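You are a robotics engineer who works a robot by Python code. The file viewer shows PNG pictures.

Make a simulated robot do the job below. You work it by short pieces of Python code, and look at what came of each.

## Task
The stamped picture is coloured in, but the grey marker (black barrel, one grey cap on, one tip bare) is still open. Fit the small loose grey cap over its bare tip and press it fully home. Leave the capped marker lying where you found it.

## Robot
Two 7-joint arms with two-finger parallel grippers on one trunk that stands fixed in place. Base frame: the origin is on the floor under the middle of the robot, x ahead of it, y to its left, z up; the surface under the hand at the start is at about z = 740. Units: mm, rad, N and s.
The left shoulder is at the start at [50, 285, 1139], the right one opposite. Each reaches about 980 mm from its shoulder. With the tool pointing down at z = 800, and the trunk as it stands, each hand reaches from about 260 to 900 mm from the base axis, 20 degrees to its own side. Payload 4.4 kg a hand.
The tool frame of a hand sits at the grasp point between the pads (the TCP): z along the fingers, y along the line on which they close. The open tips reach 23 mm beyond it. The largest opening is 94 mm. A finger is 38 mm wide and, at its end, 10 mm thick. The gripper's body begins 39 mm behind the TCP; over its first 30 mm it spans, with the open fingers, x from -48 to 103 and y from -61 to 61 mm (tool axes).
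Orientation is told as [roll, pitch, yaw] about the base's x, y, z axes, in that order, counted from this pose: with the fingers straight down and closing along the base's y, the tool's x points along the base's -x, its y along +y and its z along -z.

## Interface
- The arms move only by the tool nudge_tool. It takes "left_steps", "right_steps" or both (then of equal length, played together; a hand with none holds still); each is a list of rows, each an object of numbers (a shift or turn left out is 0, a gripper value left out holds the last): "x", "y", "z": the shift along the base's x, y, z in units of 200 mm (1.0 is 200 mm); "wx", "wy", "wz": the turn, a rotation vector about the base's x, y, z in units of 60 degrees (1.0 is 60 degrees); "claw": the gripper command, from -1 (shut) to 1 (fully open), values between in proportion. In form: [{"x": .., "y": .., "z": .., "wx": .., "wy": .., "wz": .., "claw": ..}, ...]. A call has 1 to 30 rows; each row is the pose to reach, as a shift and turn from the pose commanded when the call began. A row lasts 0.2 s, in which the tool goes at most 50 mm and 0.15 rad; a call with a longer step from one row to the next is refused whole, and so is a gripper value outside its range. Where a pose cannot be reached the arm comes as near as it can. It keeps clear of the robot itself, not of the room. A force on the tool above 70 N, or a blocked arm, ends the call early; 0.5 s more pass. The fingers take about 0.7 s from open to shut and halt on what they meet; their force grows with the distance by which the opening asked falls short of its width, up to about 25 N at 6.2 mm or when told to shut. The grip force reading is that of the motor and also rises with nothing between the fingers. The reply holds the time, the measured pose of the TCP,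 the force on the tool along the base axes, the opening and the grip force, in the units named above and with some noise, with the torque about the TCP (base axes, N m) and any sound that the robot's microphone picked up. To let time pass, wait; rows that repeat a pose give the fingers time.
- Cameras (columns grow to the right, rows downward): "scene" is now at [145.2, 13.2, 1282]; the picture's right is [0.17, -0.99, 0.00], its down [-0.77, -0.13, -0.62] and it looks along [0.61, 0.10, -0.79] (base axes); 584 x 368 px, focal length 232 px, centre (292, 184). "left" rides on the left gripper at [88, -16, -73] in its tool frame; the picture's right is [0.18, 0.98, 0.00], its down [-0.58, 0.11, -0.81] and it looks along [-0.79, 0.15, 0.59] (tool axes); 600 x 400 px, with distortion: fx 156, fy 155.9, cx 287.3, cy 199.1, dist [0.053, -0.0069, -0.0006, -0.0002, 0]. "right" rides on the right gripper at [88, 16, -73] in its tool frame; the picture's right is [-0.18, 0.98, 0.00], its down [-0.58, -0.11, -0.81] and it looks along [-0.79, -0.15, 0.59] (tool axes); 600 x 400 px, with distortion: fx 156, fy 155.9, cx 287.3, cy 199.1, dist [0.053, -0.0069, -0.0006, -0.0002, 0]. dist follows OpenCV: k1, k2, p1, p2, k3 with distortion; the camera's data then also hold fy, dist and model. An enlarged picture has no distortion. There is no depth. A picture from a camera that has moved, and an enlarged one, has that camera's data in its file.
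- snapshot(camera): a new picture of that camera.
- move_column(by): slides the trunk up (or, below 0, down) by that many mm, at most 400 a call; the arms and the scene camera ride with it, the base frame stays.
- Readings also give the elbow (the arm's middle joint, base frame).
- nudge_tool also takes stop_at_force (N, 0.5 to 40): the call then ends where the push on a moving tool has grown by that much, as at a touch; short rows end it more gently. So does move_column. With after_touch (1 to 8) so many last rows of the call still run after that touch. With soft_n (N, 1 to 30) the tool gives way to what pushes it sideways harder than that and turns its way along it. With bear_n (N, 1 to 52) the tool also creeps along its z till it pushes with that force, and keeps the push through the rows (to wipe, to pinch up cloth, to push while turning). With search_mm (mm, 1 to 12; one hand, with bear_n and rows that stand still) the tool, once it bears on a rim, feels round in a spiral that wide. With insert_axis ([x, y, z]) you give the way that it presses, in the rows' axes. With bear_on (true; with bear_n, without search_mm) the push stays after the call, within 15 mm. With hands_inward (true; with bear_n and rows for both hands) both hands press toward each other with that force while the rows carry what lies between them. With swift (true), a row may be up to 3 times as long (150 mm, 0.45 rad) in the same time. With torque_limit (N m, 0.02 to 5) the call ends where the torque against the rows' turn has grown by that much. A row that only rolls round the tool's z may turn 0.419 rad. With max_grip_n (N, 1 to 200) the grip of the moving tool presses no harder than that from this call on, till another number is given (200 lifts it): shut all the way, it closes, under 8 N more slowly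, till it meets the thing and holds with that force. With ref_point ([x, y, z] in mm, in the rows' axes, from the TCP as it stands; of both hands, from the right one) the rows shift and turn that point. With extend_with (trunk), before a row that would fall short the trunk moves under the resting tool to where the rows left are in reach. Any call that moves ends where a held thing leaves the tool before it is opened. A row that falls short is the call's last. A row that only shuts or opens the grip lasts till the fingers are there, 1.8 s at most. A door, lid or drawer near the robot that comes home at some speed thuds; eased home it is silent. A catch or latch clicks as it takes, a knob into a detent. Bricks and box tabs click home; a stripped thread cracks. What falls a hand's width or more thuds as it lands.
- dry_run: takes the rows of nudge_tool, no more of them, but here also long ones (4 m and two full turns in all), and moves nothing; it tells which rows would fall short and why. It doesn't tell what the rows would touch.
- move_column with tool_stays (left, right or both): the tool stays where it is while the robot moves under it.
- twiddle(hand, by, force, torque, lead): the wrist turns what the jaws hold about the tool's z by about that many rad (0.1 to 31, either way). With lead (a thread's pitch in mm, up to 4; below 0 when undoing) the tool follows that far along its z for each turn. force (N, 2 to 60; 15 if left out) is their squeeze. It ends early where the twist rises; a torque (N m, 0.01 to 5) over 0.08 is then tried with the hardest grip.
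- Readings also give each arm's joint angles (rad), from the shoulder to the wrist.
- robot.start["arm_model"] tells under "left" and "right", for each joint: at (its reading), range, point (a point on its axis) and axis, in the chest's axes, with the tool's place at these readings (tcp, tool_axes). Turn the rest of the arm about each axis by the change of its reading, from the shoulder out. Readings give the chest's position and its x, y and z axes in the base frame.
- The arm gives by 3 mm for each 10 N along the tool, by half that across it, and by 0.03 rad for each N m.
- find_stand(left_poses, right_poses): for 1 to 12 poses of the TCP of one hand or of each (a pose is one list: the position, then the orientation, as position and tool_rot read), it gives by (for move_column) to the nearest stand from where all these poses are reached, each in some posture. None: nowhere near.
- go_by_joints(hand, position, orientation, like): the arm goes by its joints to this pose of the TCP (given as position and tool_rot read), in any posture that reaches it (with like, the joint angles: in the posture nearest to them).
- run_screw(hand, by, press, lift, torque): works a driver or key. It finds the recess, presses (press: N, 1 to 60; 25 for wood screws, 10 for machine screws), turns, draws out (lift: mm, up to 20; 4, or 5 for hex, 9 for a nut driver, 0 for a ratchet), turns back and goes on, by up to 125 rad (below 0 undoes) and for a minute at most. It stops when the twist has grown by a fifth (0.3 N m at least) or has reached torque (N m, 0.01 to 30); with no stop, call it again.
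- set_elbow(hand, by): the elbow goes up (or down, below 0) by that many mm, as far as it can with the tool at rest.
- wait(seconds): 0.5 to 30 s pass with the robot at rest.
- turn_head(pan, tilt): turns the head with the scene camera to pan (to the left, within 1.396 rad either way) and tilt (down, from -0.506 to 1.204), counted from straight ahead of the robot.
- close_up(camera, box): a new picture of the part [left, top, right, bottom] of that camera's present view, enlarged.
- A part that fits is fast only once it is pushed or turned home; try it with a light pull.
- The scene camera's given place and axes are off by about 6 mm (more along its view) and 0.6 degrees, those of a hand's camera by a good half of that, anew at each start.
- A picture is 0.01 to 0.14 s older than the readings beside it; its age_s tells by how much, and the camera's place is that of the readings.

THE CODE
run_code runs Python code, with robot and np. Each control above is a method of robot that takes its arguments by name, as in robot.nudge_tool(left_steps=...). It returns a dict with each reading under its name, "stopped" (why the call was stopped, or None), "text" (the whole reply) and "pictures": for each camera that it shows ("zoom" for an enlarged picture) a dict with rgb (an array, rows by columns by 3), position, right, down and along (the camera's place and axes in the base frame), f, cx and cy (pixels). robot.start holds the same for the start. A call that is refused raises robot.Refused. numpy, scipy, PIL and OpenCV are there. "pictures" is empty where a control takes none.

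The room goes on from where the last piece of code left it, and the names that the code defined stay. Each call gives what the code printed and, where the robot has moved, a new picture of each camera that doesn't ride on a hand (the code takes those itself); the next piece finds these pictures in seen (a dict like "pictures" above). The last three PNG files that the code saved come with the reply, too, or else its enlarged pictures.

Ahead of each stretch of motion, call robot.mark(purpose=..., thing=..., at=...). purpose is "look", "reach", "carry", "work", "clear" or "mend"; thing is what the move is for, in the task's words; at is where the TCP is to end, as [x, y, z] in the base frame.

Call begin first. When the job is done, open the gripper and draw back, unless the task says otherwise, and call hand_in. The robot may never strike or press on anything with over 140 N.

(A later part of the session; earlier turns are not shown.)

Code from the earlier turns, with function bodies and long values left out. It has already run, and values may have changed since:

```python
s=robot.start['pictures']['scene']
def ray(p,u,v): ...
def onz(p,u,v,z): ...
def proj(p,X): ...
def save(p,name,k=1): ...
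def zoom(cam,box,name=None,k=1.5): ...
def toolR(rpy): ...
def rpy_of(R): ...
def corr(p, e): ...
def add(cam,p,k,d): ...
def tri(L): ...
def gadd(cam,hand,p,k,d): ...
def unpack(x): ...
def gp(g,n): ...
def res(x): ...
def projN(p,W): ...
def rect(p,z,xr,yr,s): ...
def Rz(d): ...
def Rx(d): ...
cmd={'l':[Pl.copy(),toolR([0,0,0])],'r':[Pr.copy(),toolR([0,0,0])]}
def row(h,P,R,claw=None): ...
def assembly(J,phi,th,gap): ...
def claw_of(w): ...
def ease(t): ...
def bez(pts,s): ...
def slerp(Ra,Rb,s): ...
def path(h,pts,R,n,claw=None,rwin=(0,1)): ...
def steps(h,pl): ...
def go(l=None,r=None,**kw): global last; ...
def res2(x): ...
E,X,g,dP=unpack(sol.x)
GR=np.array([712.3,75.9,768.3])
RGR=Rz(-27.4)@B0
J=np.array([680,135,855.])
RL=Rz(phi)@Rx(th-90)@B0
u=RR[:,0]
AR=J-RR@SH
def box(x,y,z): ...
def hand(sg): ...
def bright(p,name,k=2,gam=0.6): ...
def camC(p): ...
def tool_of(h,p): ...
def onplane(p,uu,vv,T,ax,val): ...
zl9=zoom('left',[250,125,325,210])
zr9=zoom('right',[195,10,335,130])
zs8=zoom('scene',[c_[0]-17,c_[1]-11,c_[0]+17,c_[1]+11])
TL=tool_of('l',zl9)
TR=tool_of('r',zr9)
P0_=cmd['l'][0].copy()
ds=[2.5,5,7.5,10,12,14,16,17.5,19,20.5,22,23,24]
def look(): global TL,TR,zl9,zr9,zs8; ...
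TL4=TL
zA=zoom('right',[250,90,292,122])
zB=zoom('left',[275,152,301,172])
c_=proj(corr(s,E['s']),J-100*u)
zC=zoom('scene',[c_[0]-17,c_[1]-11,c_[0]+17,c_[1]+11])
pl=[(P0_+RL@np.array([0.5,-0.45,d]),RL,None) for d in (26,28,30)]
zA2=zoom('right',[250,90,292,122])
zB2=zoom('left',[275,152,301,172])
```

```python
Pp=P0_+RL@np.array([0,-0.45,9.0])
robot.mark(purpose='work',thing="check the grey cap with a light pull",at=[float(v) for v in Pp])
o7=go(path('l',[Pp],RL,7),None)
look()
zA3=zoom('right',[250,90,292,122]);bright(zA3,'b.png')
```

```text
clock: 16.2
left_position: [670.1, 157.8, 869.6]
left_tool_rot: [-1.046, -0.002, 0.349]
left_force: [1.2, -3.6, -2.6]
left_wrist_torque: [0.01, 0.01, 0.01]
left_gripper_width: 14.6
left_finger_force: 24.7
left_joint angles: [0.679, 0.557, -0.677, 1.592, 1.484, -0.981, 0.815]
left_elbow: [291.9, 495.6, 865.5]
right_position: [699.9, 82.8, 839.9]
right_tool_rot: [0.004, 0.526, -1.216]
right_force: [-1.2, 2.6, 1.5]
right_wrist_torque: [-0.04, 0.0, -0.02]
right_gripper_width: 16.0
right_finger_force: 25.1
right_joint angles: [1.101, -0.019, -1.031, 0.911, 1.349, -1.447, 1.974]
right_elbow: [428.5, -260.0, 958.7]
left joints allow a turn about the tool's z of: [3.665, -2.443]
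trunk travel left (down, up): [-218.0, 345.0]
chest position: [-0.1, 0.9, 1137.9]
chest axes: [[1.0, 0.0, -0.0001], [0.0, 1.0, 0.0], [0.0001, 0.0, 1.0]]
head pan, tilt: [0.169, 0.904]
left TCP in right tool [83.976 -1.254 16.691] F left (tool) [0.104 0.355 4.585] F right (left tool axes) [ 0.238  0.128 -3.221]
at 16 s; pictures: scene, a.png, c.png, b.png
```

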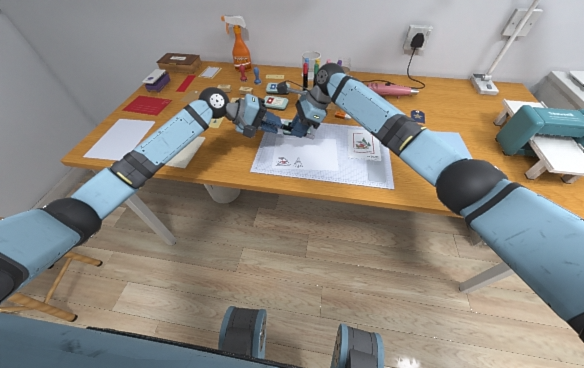

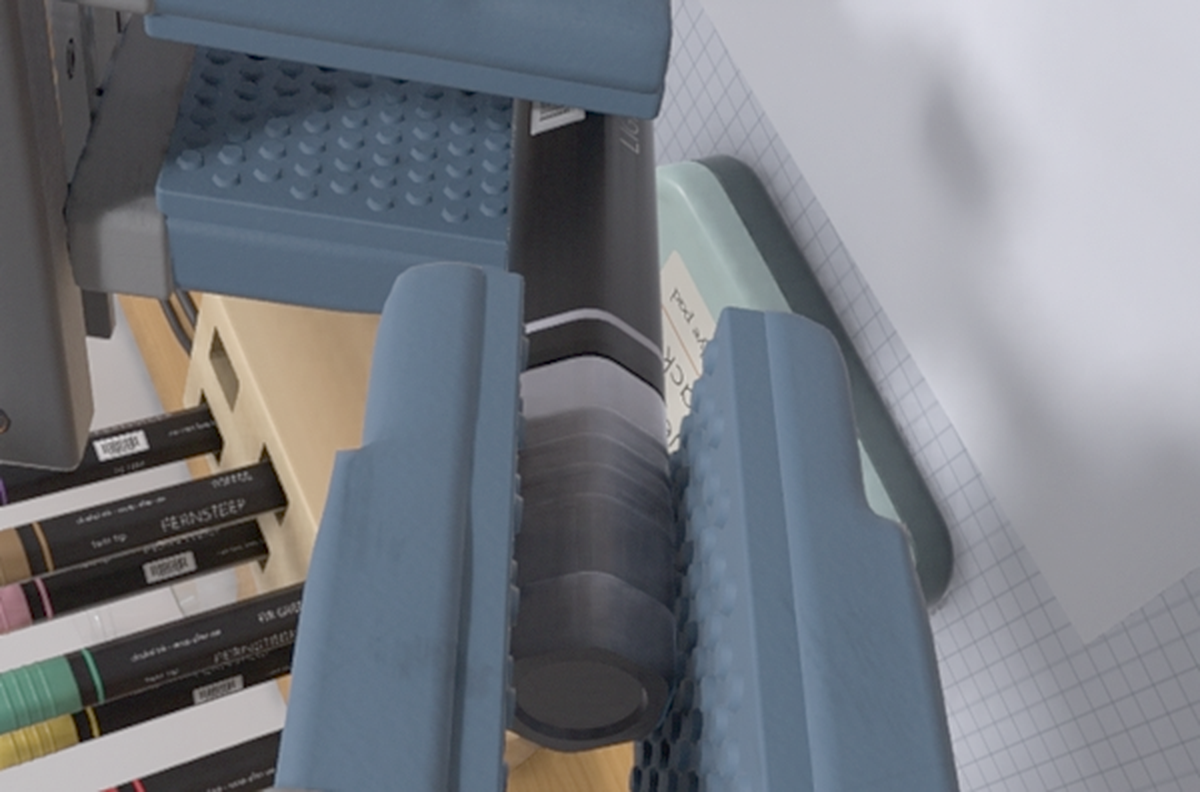

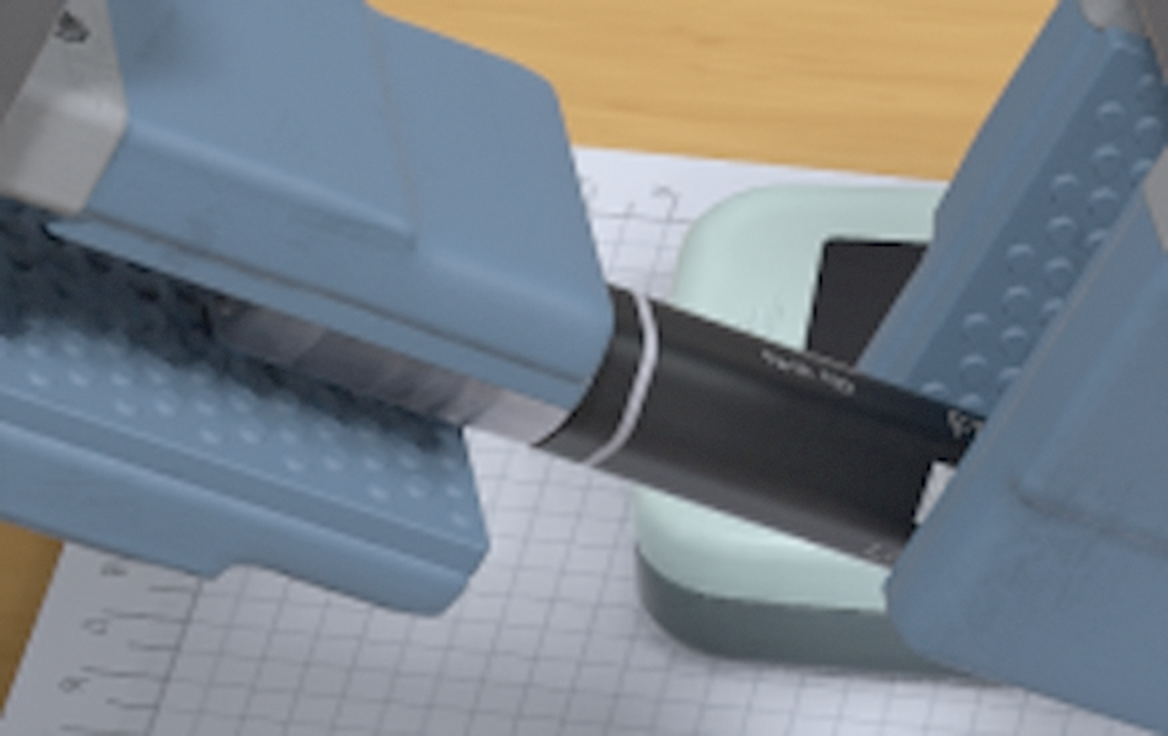

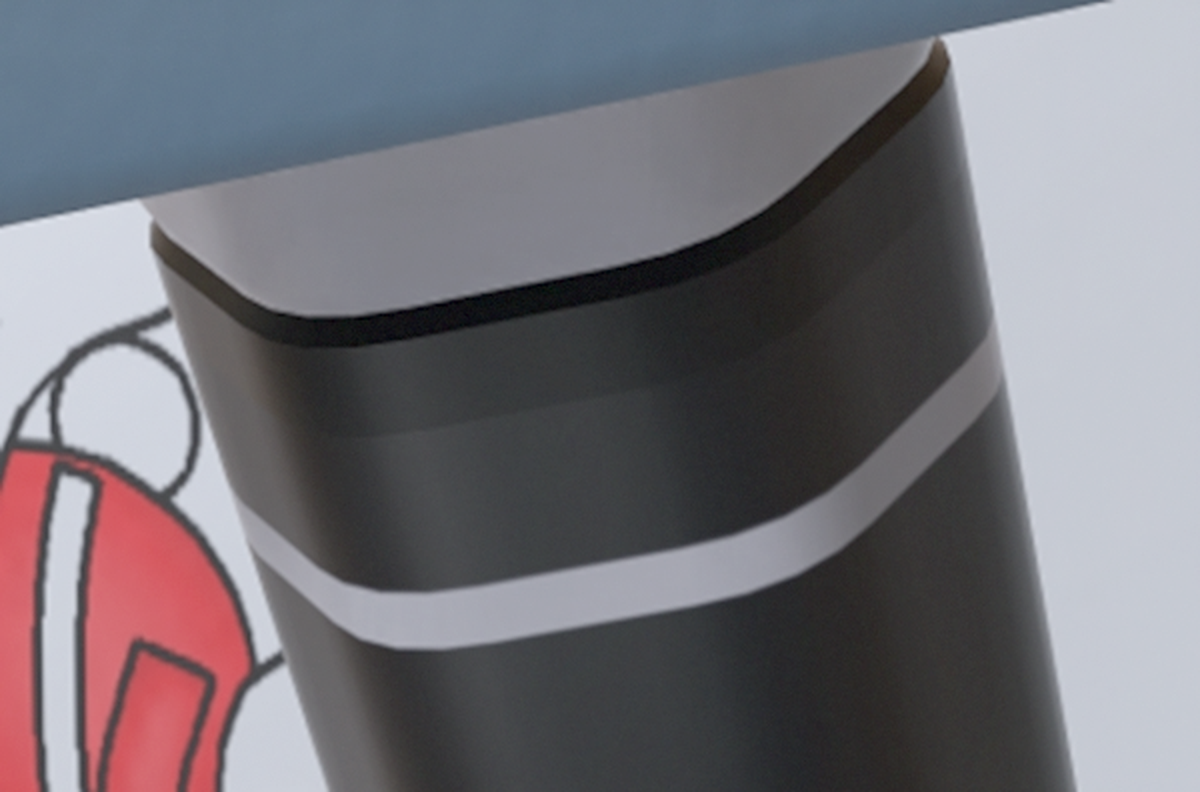

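```python
EL=Pp+125*u+np.array([0,0,15])
robot.mark(purpose='clear',thing="grey cap",at=[float(v) for v in EL])
pl=[(Pp,RL,claw_of(44))]+path('l',[Pp+80*u,EL],RL,7,claw_of(44))
o8=go(pl,None)
zr10=zoom('right',[170,0,390,220]);bright(zr10,'a.png')
ok=o8['stopped'] is None and abs(o8['right_gripper_width']-16)<.4
if ok:
    robot.mark(purpose='carry',thing="capped grey marker back to where it lay",at=[float(v) for v in GR])
    pr=path('r',[AR,GR+[0,0,70],GR+[0,0,3]],RGR,16,None,(0.03,0.78))
    print(steps('r',pr),np.round([(q[0]+box((-69,87),(-8,8),(9,24.5))@q[1].T)[:,2].min() for q in pr]))
    o9=go(None,pr)
    if o9['stopped'] is None and np.linalg.norm(o9['right_force'])<3:
        o10=go(None,[(GR+[0,0,d],RGR,None) for d in (1.8,0.7,-0.4)],stop_at_force=3)
    zr11=zoom('right',[170,10,390,220],'b.png',2)
    zs9=zoom('scene',[225,100,335,175],'c.png',2)
```

```text
clock: 18.7
left_position: [633.7, 260.8, 947.4]
left_tool_rot: [-1.046, -0.004, 0.349]
left_force: [0.5, -0.4, -0.2]
left_wrist_torque: [-0.01, -0.01, 0.0]
left_gripper_width: 43.9
left_finger_force: 0.1
left_joint angles: [0.653, 0.778, -0.541, 1.747, 1.658, -1.084, 0.829]
left_elbow: [249.6, 575.2, 905.3]
right_position: [700.4, 81.0, 839.8]
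right_tool_rot: [0.003, 0.524, -1.217]
right_force: [0.0, 0.1, 0.1]
right_wrist_torque: [0.02, 0.02, 0.0]
right_gripper_width: 16.0
right_finger_force: 25.1
right_joint angles: [1.1, -0.019, -1.031, 0.909, 1.347, -1.445, 1.972]
right_elbow: [428.5, -260.0, 958.7]
left joints allow a turn about the tool's z of: [3.84, -2.094]
trunk travel left (down, up): [-218.0, 345.0]
chest position: [0.2, 0.2, 1139.6]
chest axes: [[1.0, 0.0, 0.0], [0.0, 1.0, 0.0], [0.0, 0.0, 1.0]]
head pan, tilt: [0.169, 0.904]
(np.float64(10.15833981452814), 0.11252612444282249) [786. 787. 788. 790. 793. 795. 796. 796. 794. 789. 782. 774. 764. 755. 749. 747.]
clock: 22.2
left_position: [633.7, 260.7, 947.5]
left_tool_rot: [-1.046, -0.002, 0.349]
left_force: [-0.7, -0.9, -0.5]
left_wrist_torque: [0.02, -0.02, -0.02]
left_gripper_width: 43.9
left_finger_force: 0.0
left_joint angles: [0.656, 0.778, -0.539, 1.749, 1.658, -1.086, 0.831]
left_elbow: [249.7, 573.6, 905.3]
right_position: [713.5, 74.0, 770.4]
right_tool_rot: [-0.002, 0.001, -0.478]
right_force: [-0.6, 0.2, 0.6]
right_wrist_torque: [-0.02, 0.03, 0.03]
right_gripper_width: 16.0
right_finger_force: 24.5
right_joint angles: [1.183, -0.141, -1.344, 0.71, 1.11, -1.461, 1.314]
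right_elbow: [435.0, -203.3, 987.4]
right joints allow a turn about the tool's z of: [1.745, -4.363]
trunk travel left (down, up): [-218.0, 345.0]
chest position: [-0.5, 0.3, 1139.7]
chest axes: [[1.0, 0.0, -0.0001], [0.0, 1.0, 0.0001], [0.0001, -0.0001, 1.0]]
head pan, tilt: [0.169, 0.904]
clock: 23.7
left_position: [633.6, 260.8, 947.4]
left_tool_rot: [-1.046, -0.002, 0.349]
left_force: [0.3, -0.3, -0.4]
left_wrist_torque: [0.0, -0.03, -0.02]
left_gripper_width: 43.9
left_finger_force: 0.0
left_joint angles: [0.656, 0.778, -0.539, 1.749, 1.658, -1.086, 0.831]
left_elbow: [249.7, 573.6, 905.3]
right_position: [712.6, 76.0, 767.9]
right_tool_rot: [-0.006, -0.001, -0.48]
right_force: [-1.1, -0.5, 0.6]
right_wrist_torque: [0.0, -0.04, 0.0]
right_gripper_width: 16.0
right_finger_force: 25.1
right_joint angles: [1.18, -0.143, -1.344, 0.709, 1.107, -1.459, 1.314]
right_elbow: [433.7, -205.7, 985.0]
right joints allow a turn about the tool's z of: [1.745, -4.363]
trunk travel left (down, up): [-218.0, 346.0]
chest position: [-0.6, 0.4, 1139.7]
chest axes: [[1.0, 0.0, 0.0], [0.0, 1.0, 0.0], [0.0, 0.0, 1.0]]
head pan, tilt: [0.169, 0.904]
stopped in row 3 (right hand): the force on the tool changed by as much as was asked; the commanded pose now lies on the row's line, as far along as the tool got
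at 24 s; pictures: scene, a.png, b.png, c.png
```

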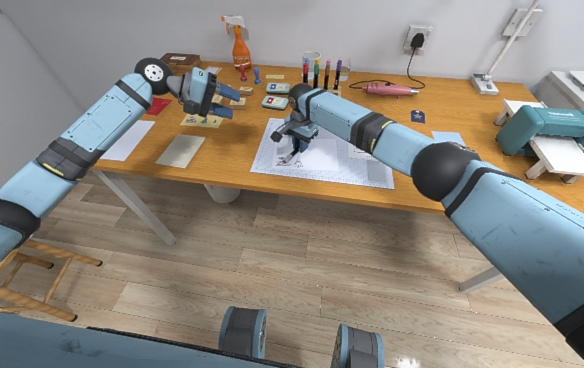

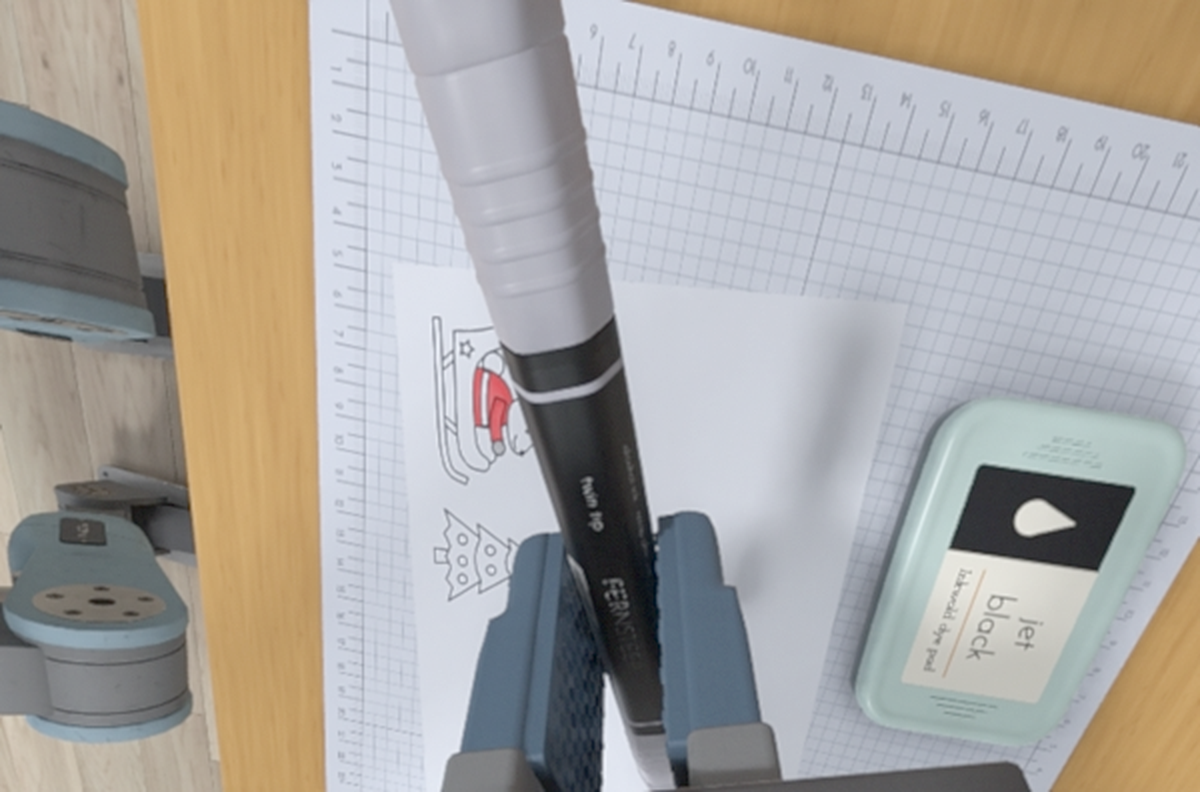

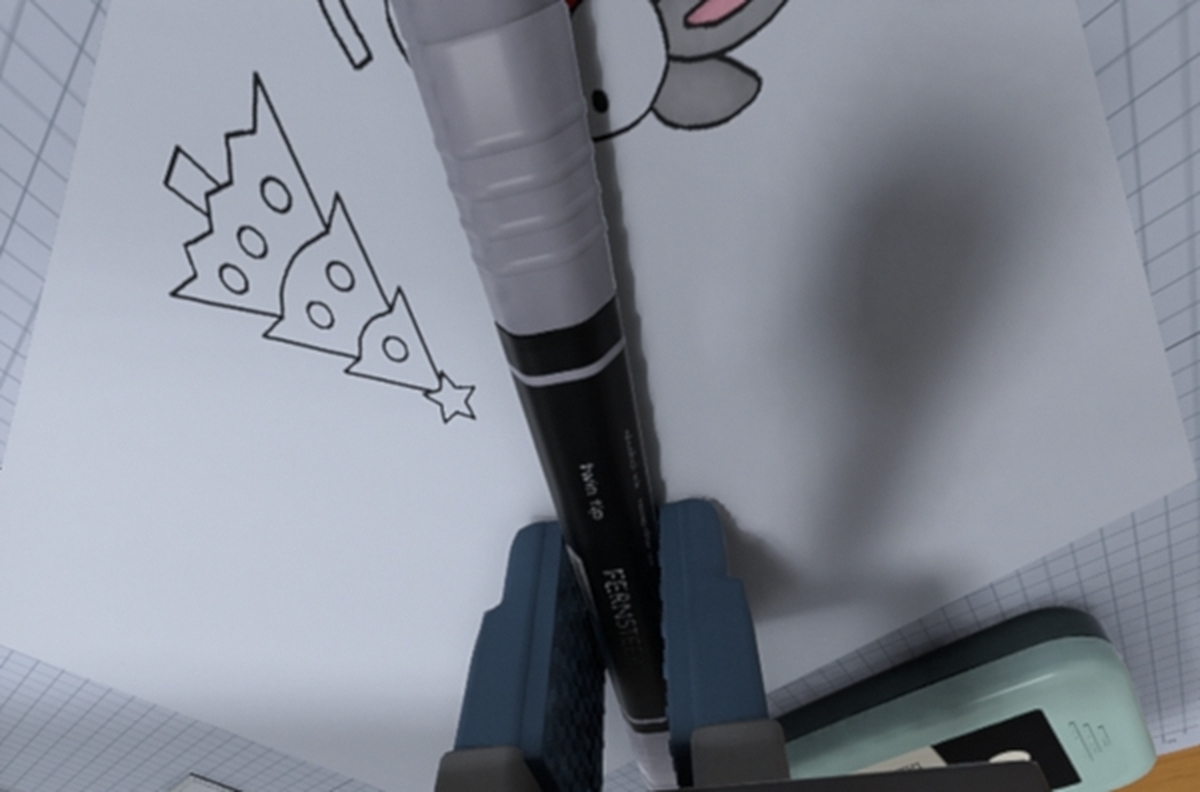

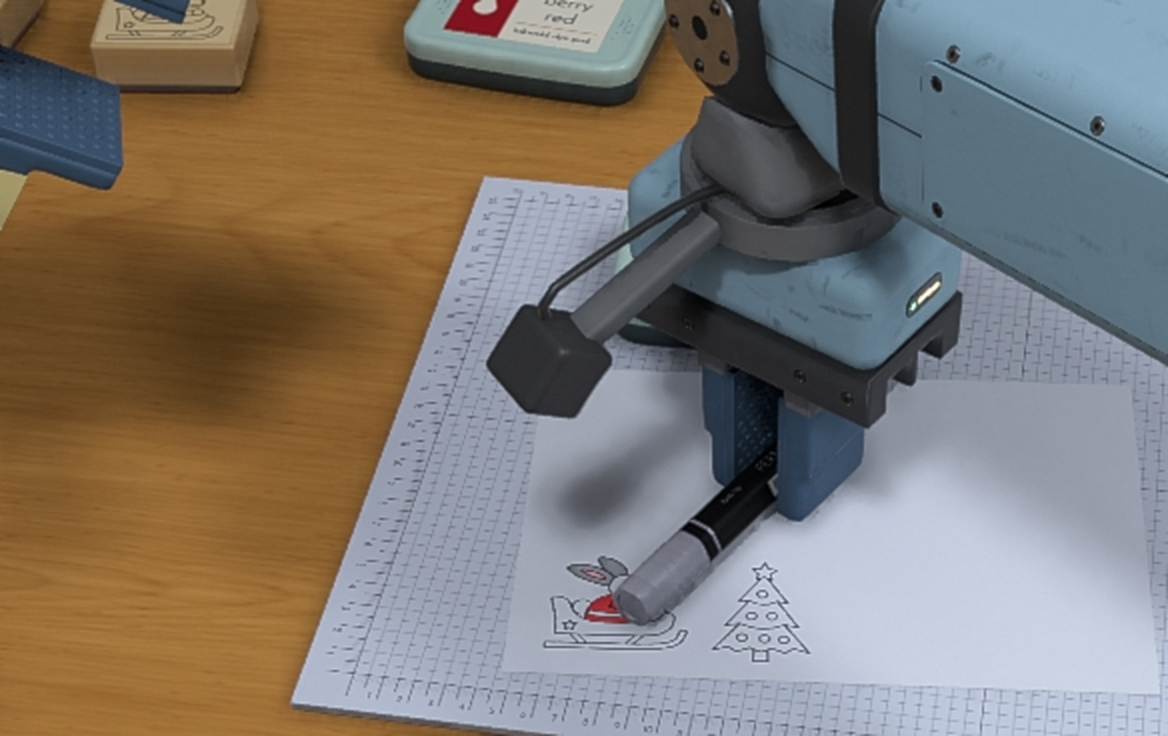

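```python
Pc,Rc=cmd['r'];ER=Pc+[-60,-70,170]
robot.mark(purpose='clear',thing="capped grey marker",at=[float(v) for v in ER])
pr=[(Pc,Rc,claw_of(44))]+path('r',[Pc+[0,0,110],ER],Rc,9,claw_of(44))
o11=go(None,pr)
zE=zoom('scene',[245,110,345,180],'a.png',2)
zF=zoom('scene',[280,132,320,165],'b.png',2)
c_=proj(corr(robot.snapshot(camera='right')['pictures']['right'],E['r']),[704,80,751])
zG=zoom('right',[c_[0]-65,max(0,c_[1]-55),c_[0]+65,c_[1]+40],'c.png',2)
```

```text
clock: 26.4
left_position: [633.6, 260.7, 947.5]
left_tool_rot: [-1.046, -0.004, 0.349]
left_force: [-0.7, 0.8, 0.3]
left_wrist_torque: [-0.01, 0.0, 0.03]
left_gripper_width: 43.9
left_finger_force: 0.0
left_joint angles: [0.654, 0.778, -0.539, 1.747, 1.658, -1.086, 0.831]
left_elbow: [249.7, 573.6, 905.3]
right_position: [653.3, 8.0, 938.4]
right_tool_rot: [-0.002, -0.003, -0.477]
right_force: [0.1, -0.4, -0.1]
right_wrist_torque: [-0.01, 0.02, 0.0]
right_gripper_width: 44.0
right_finger_force: 0.1
right_joint angles: [1.286, 0.159, -1.237, 1.328, 1.22, -1.77, 1.566]
right_elbow: [455.0, -333.6, 1024.9]
right joints allow a turn about the tool's z of: [1.571, -4.538]
trunk travel left (down, up): [-218.0, 346.0]
chest position: [-0.7, 0.4, 1139.8]
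chest axes: [[1.0, 0.0, 0.0001], [0.0, 1.0, -0.0001], [-0.0001, 0.0001, 1.0]]
head pan, tilt: [0.169, 0.904]
at 26 s; pictures: scene, a.png, b.png, c.png
```

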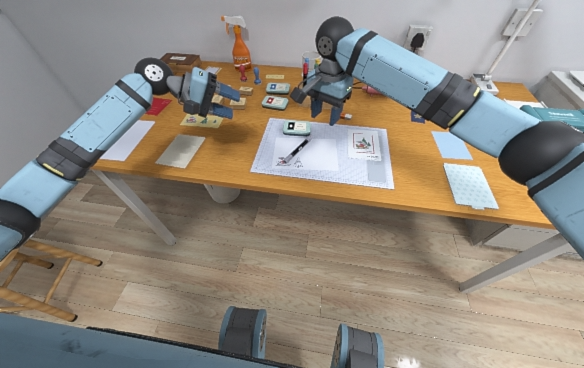

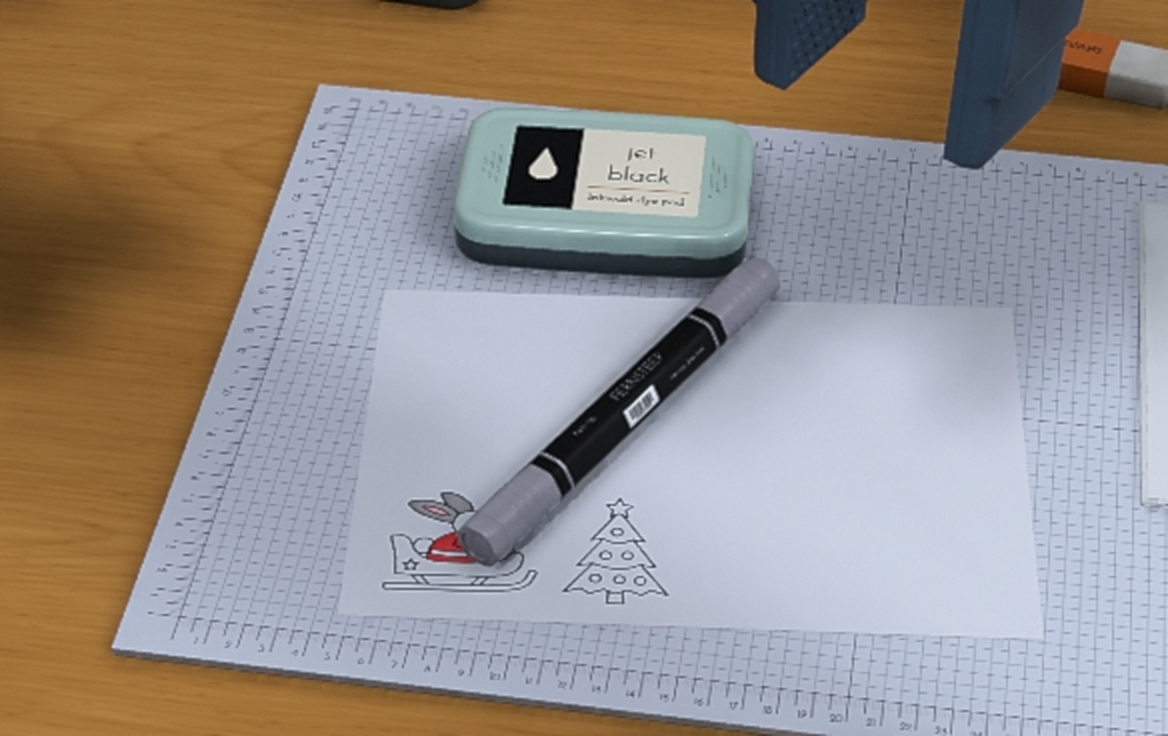

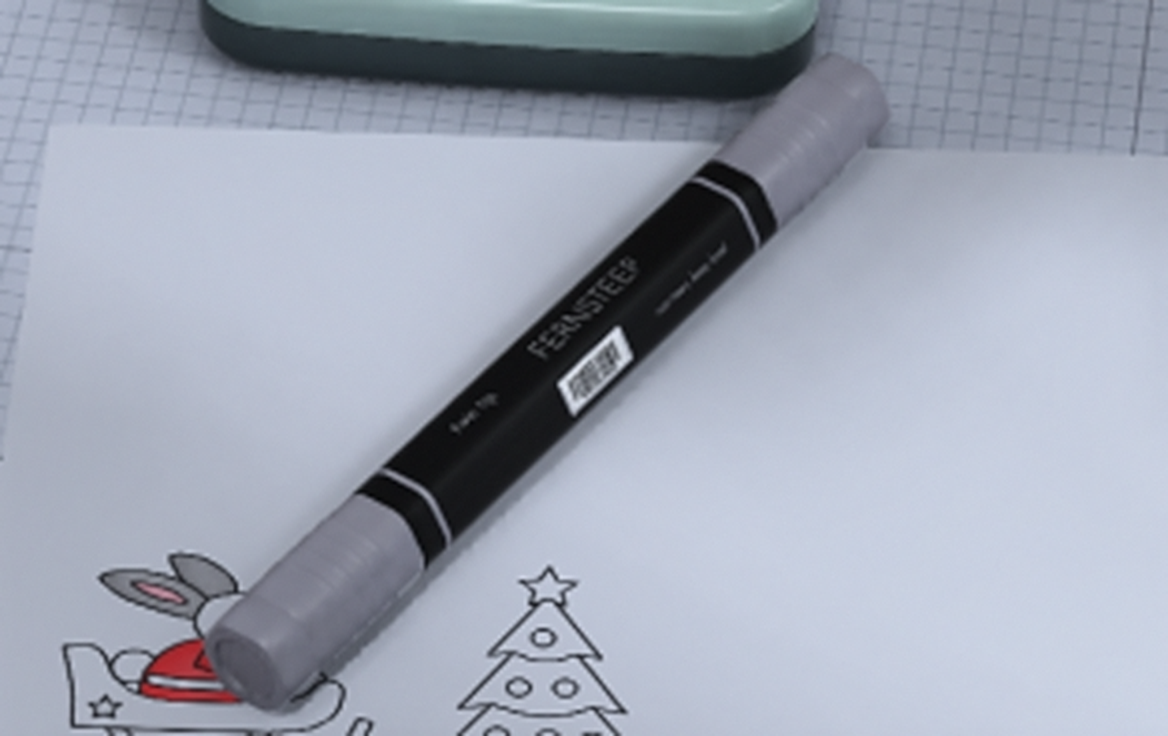

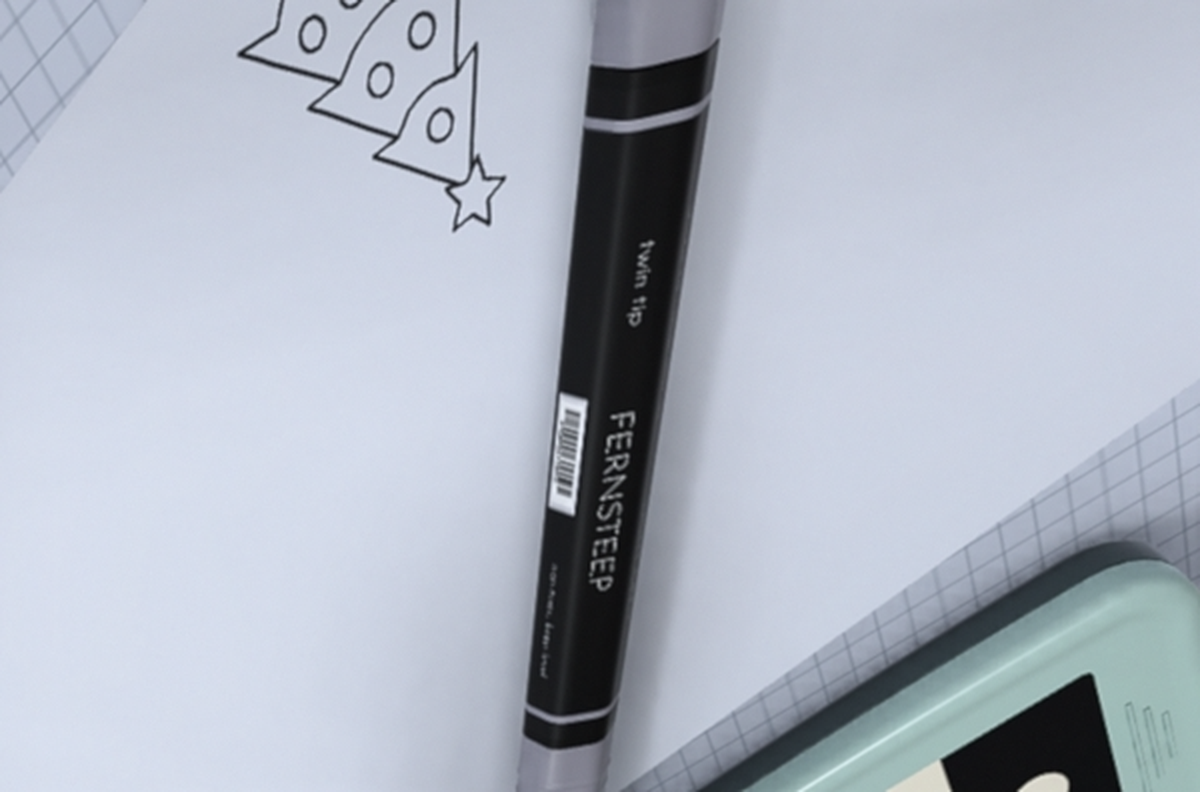

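Request:
hand_in()

```text
Handed in.
```

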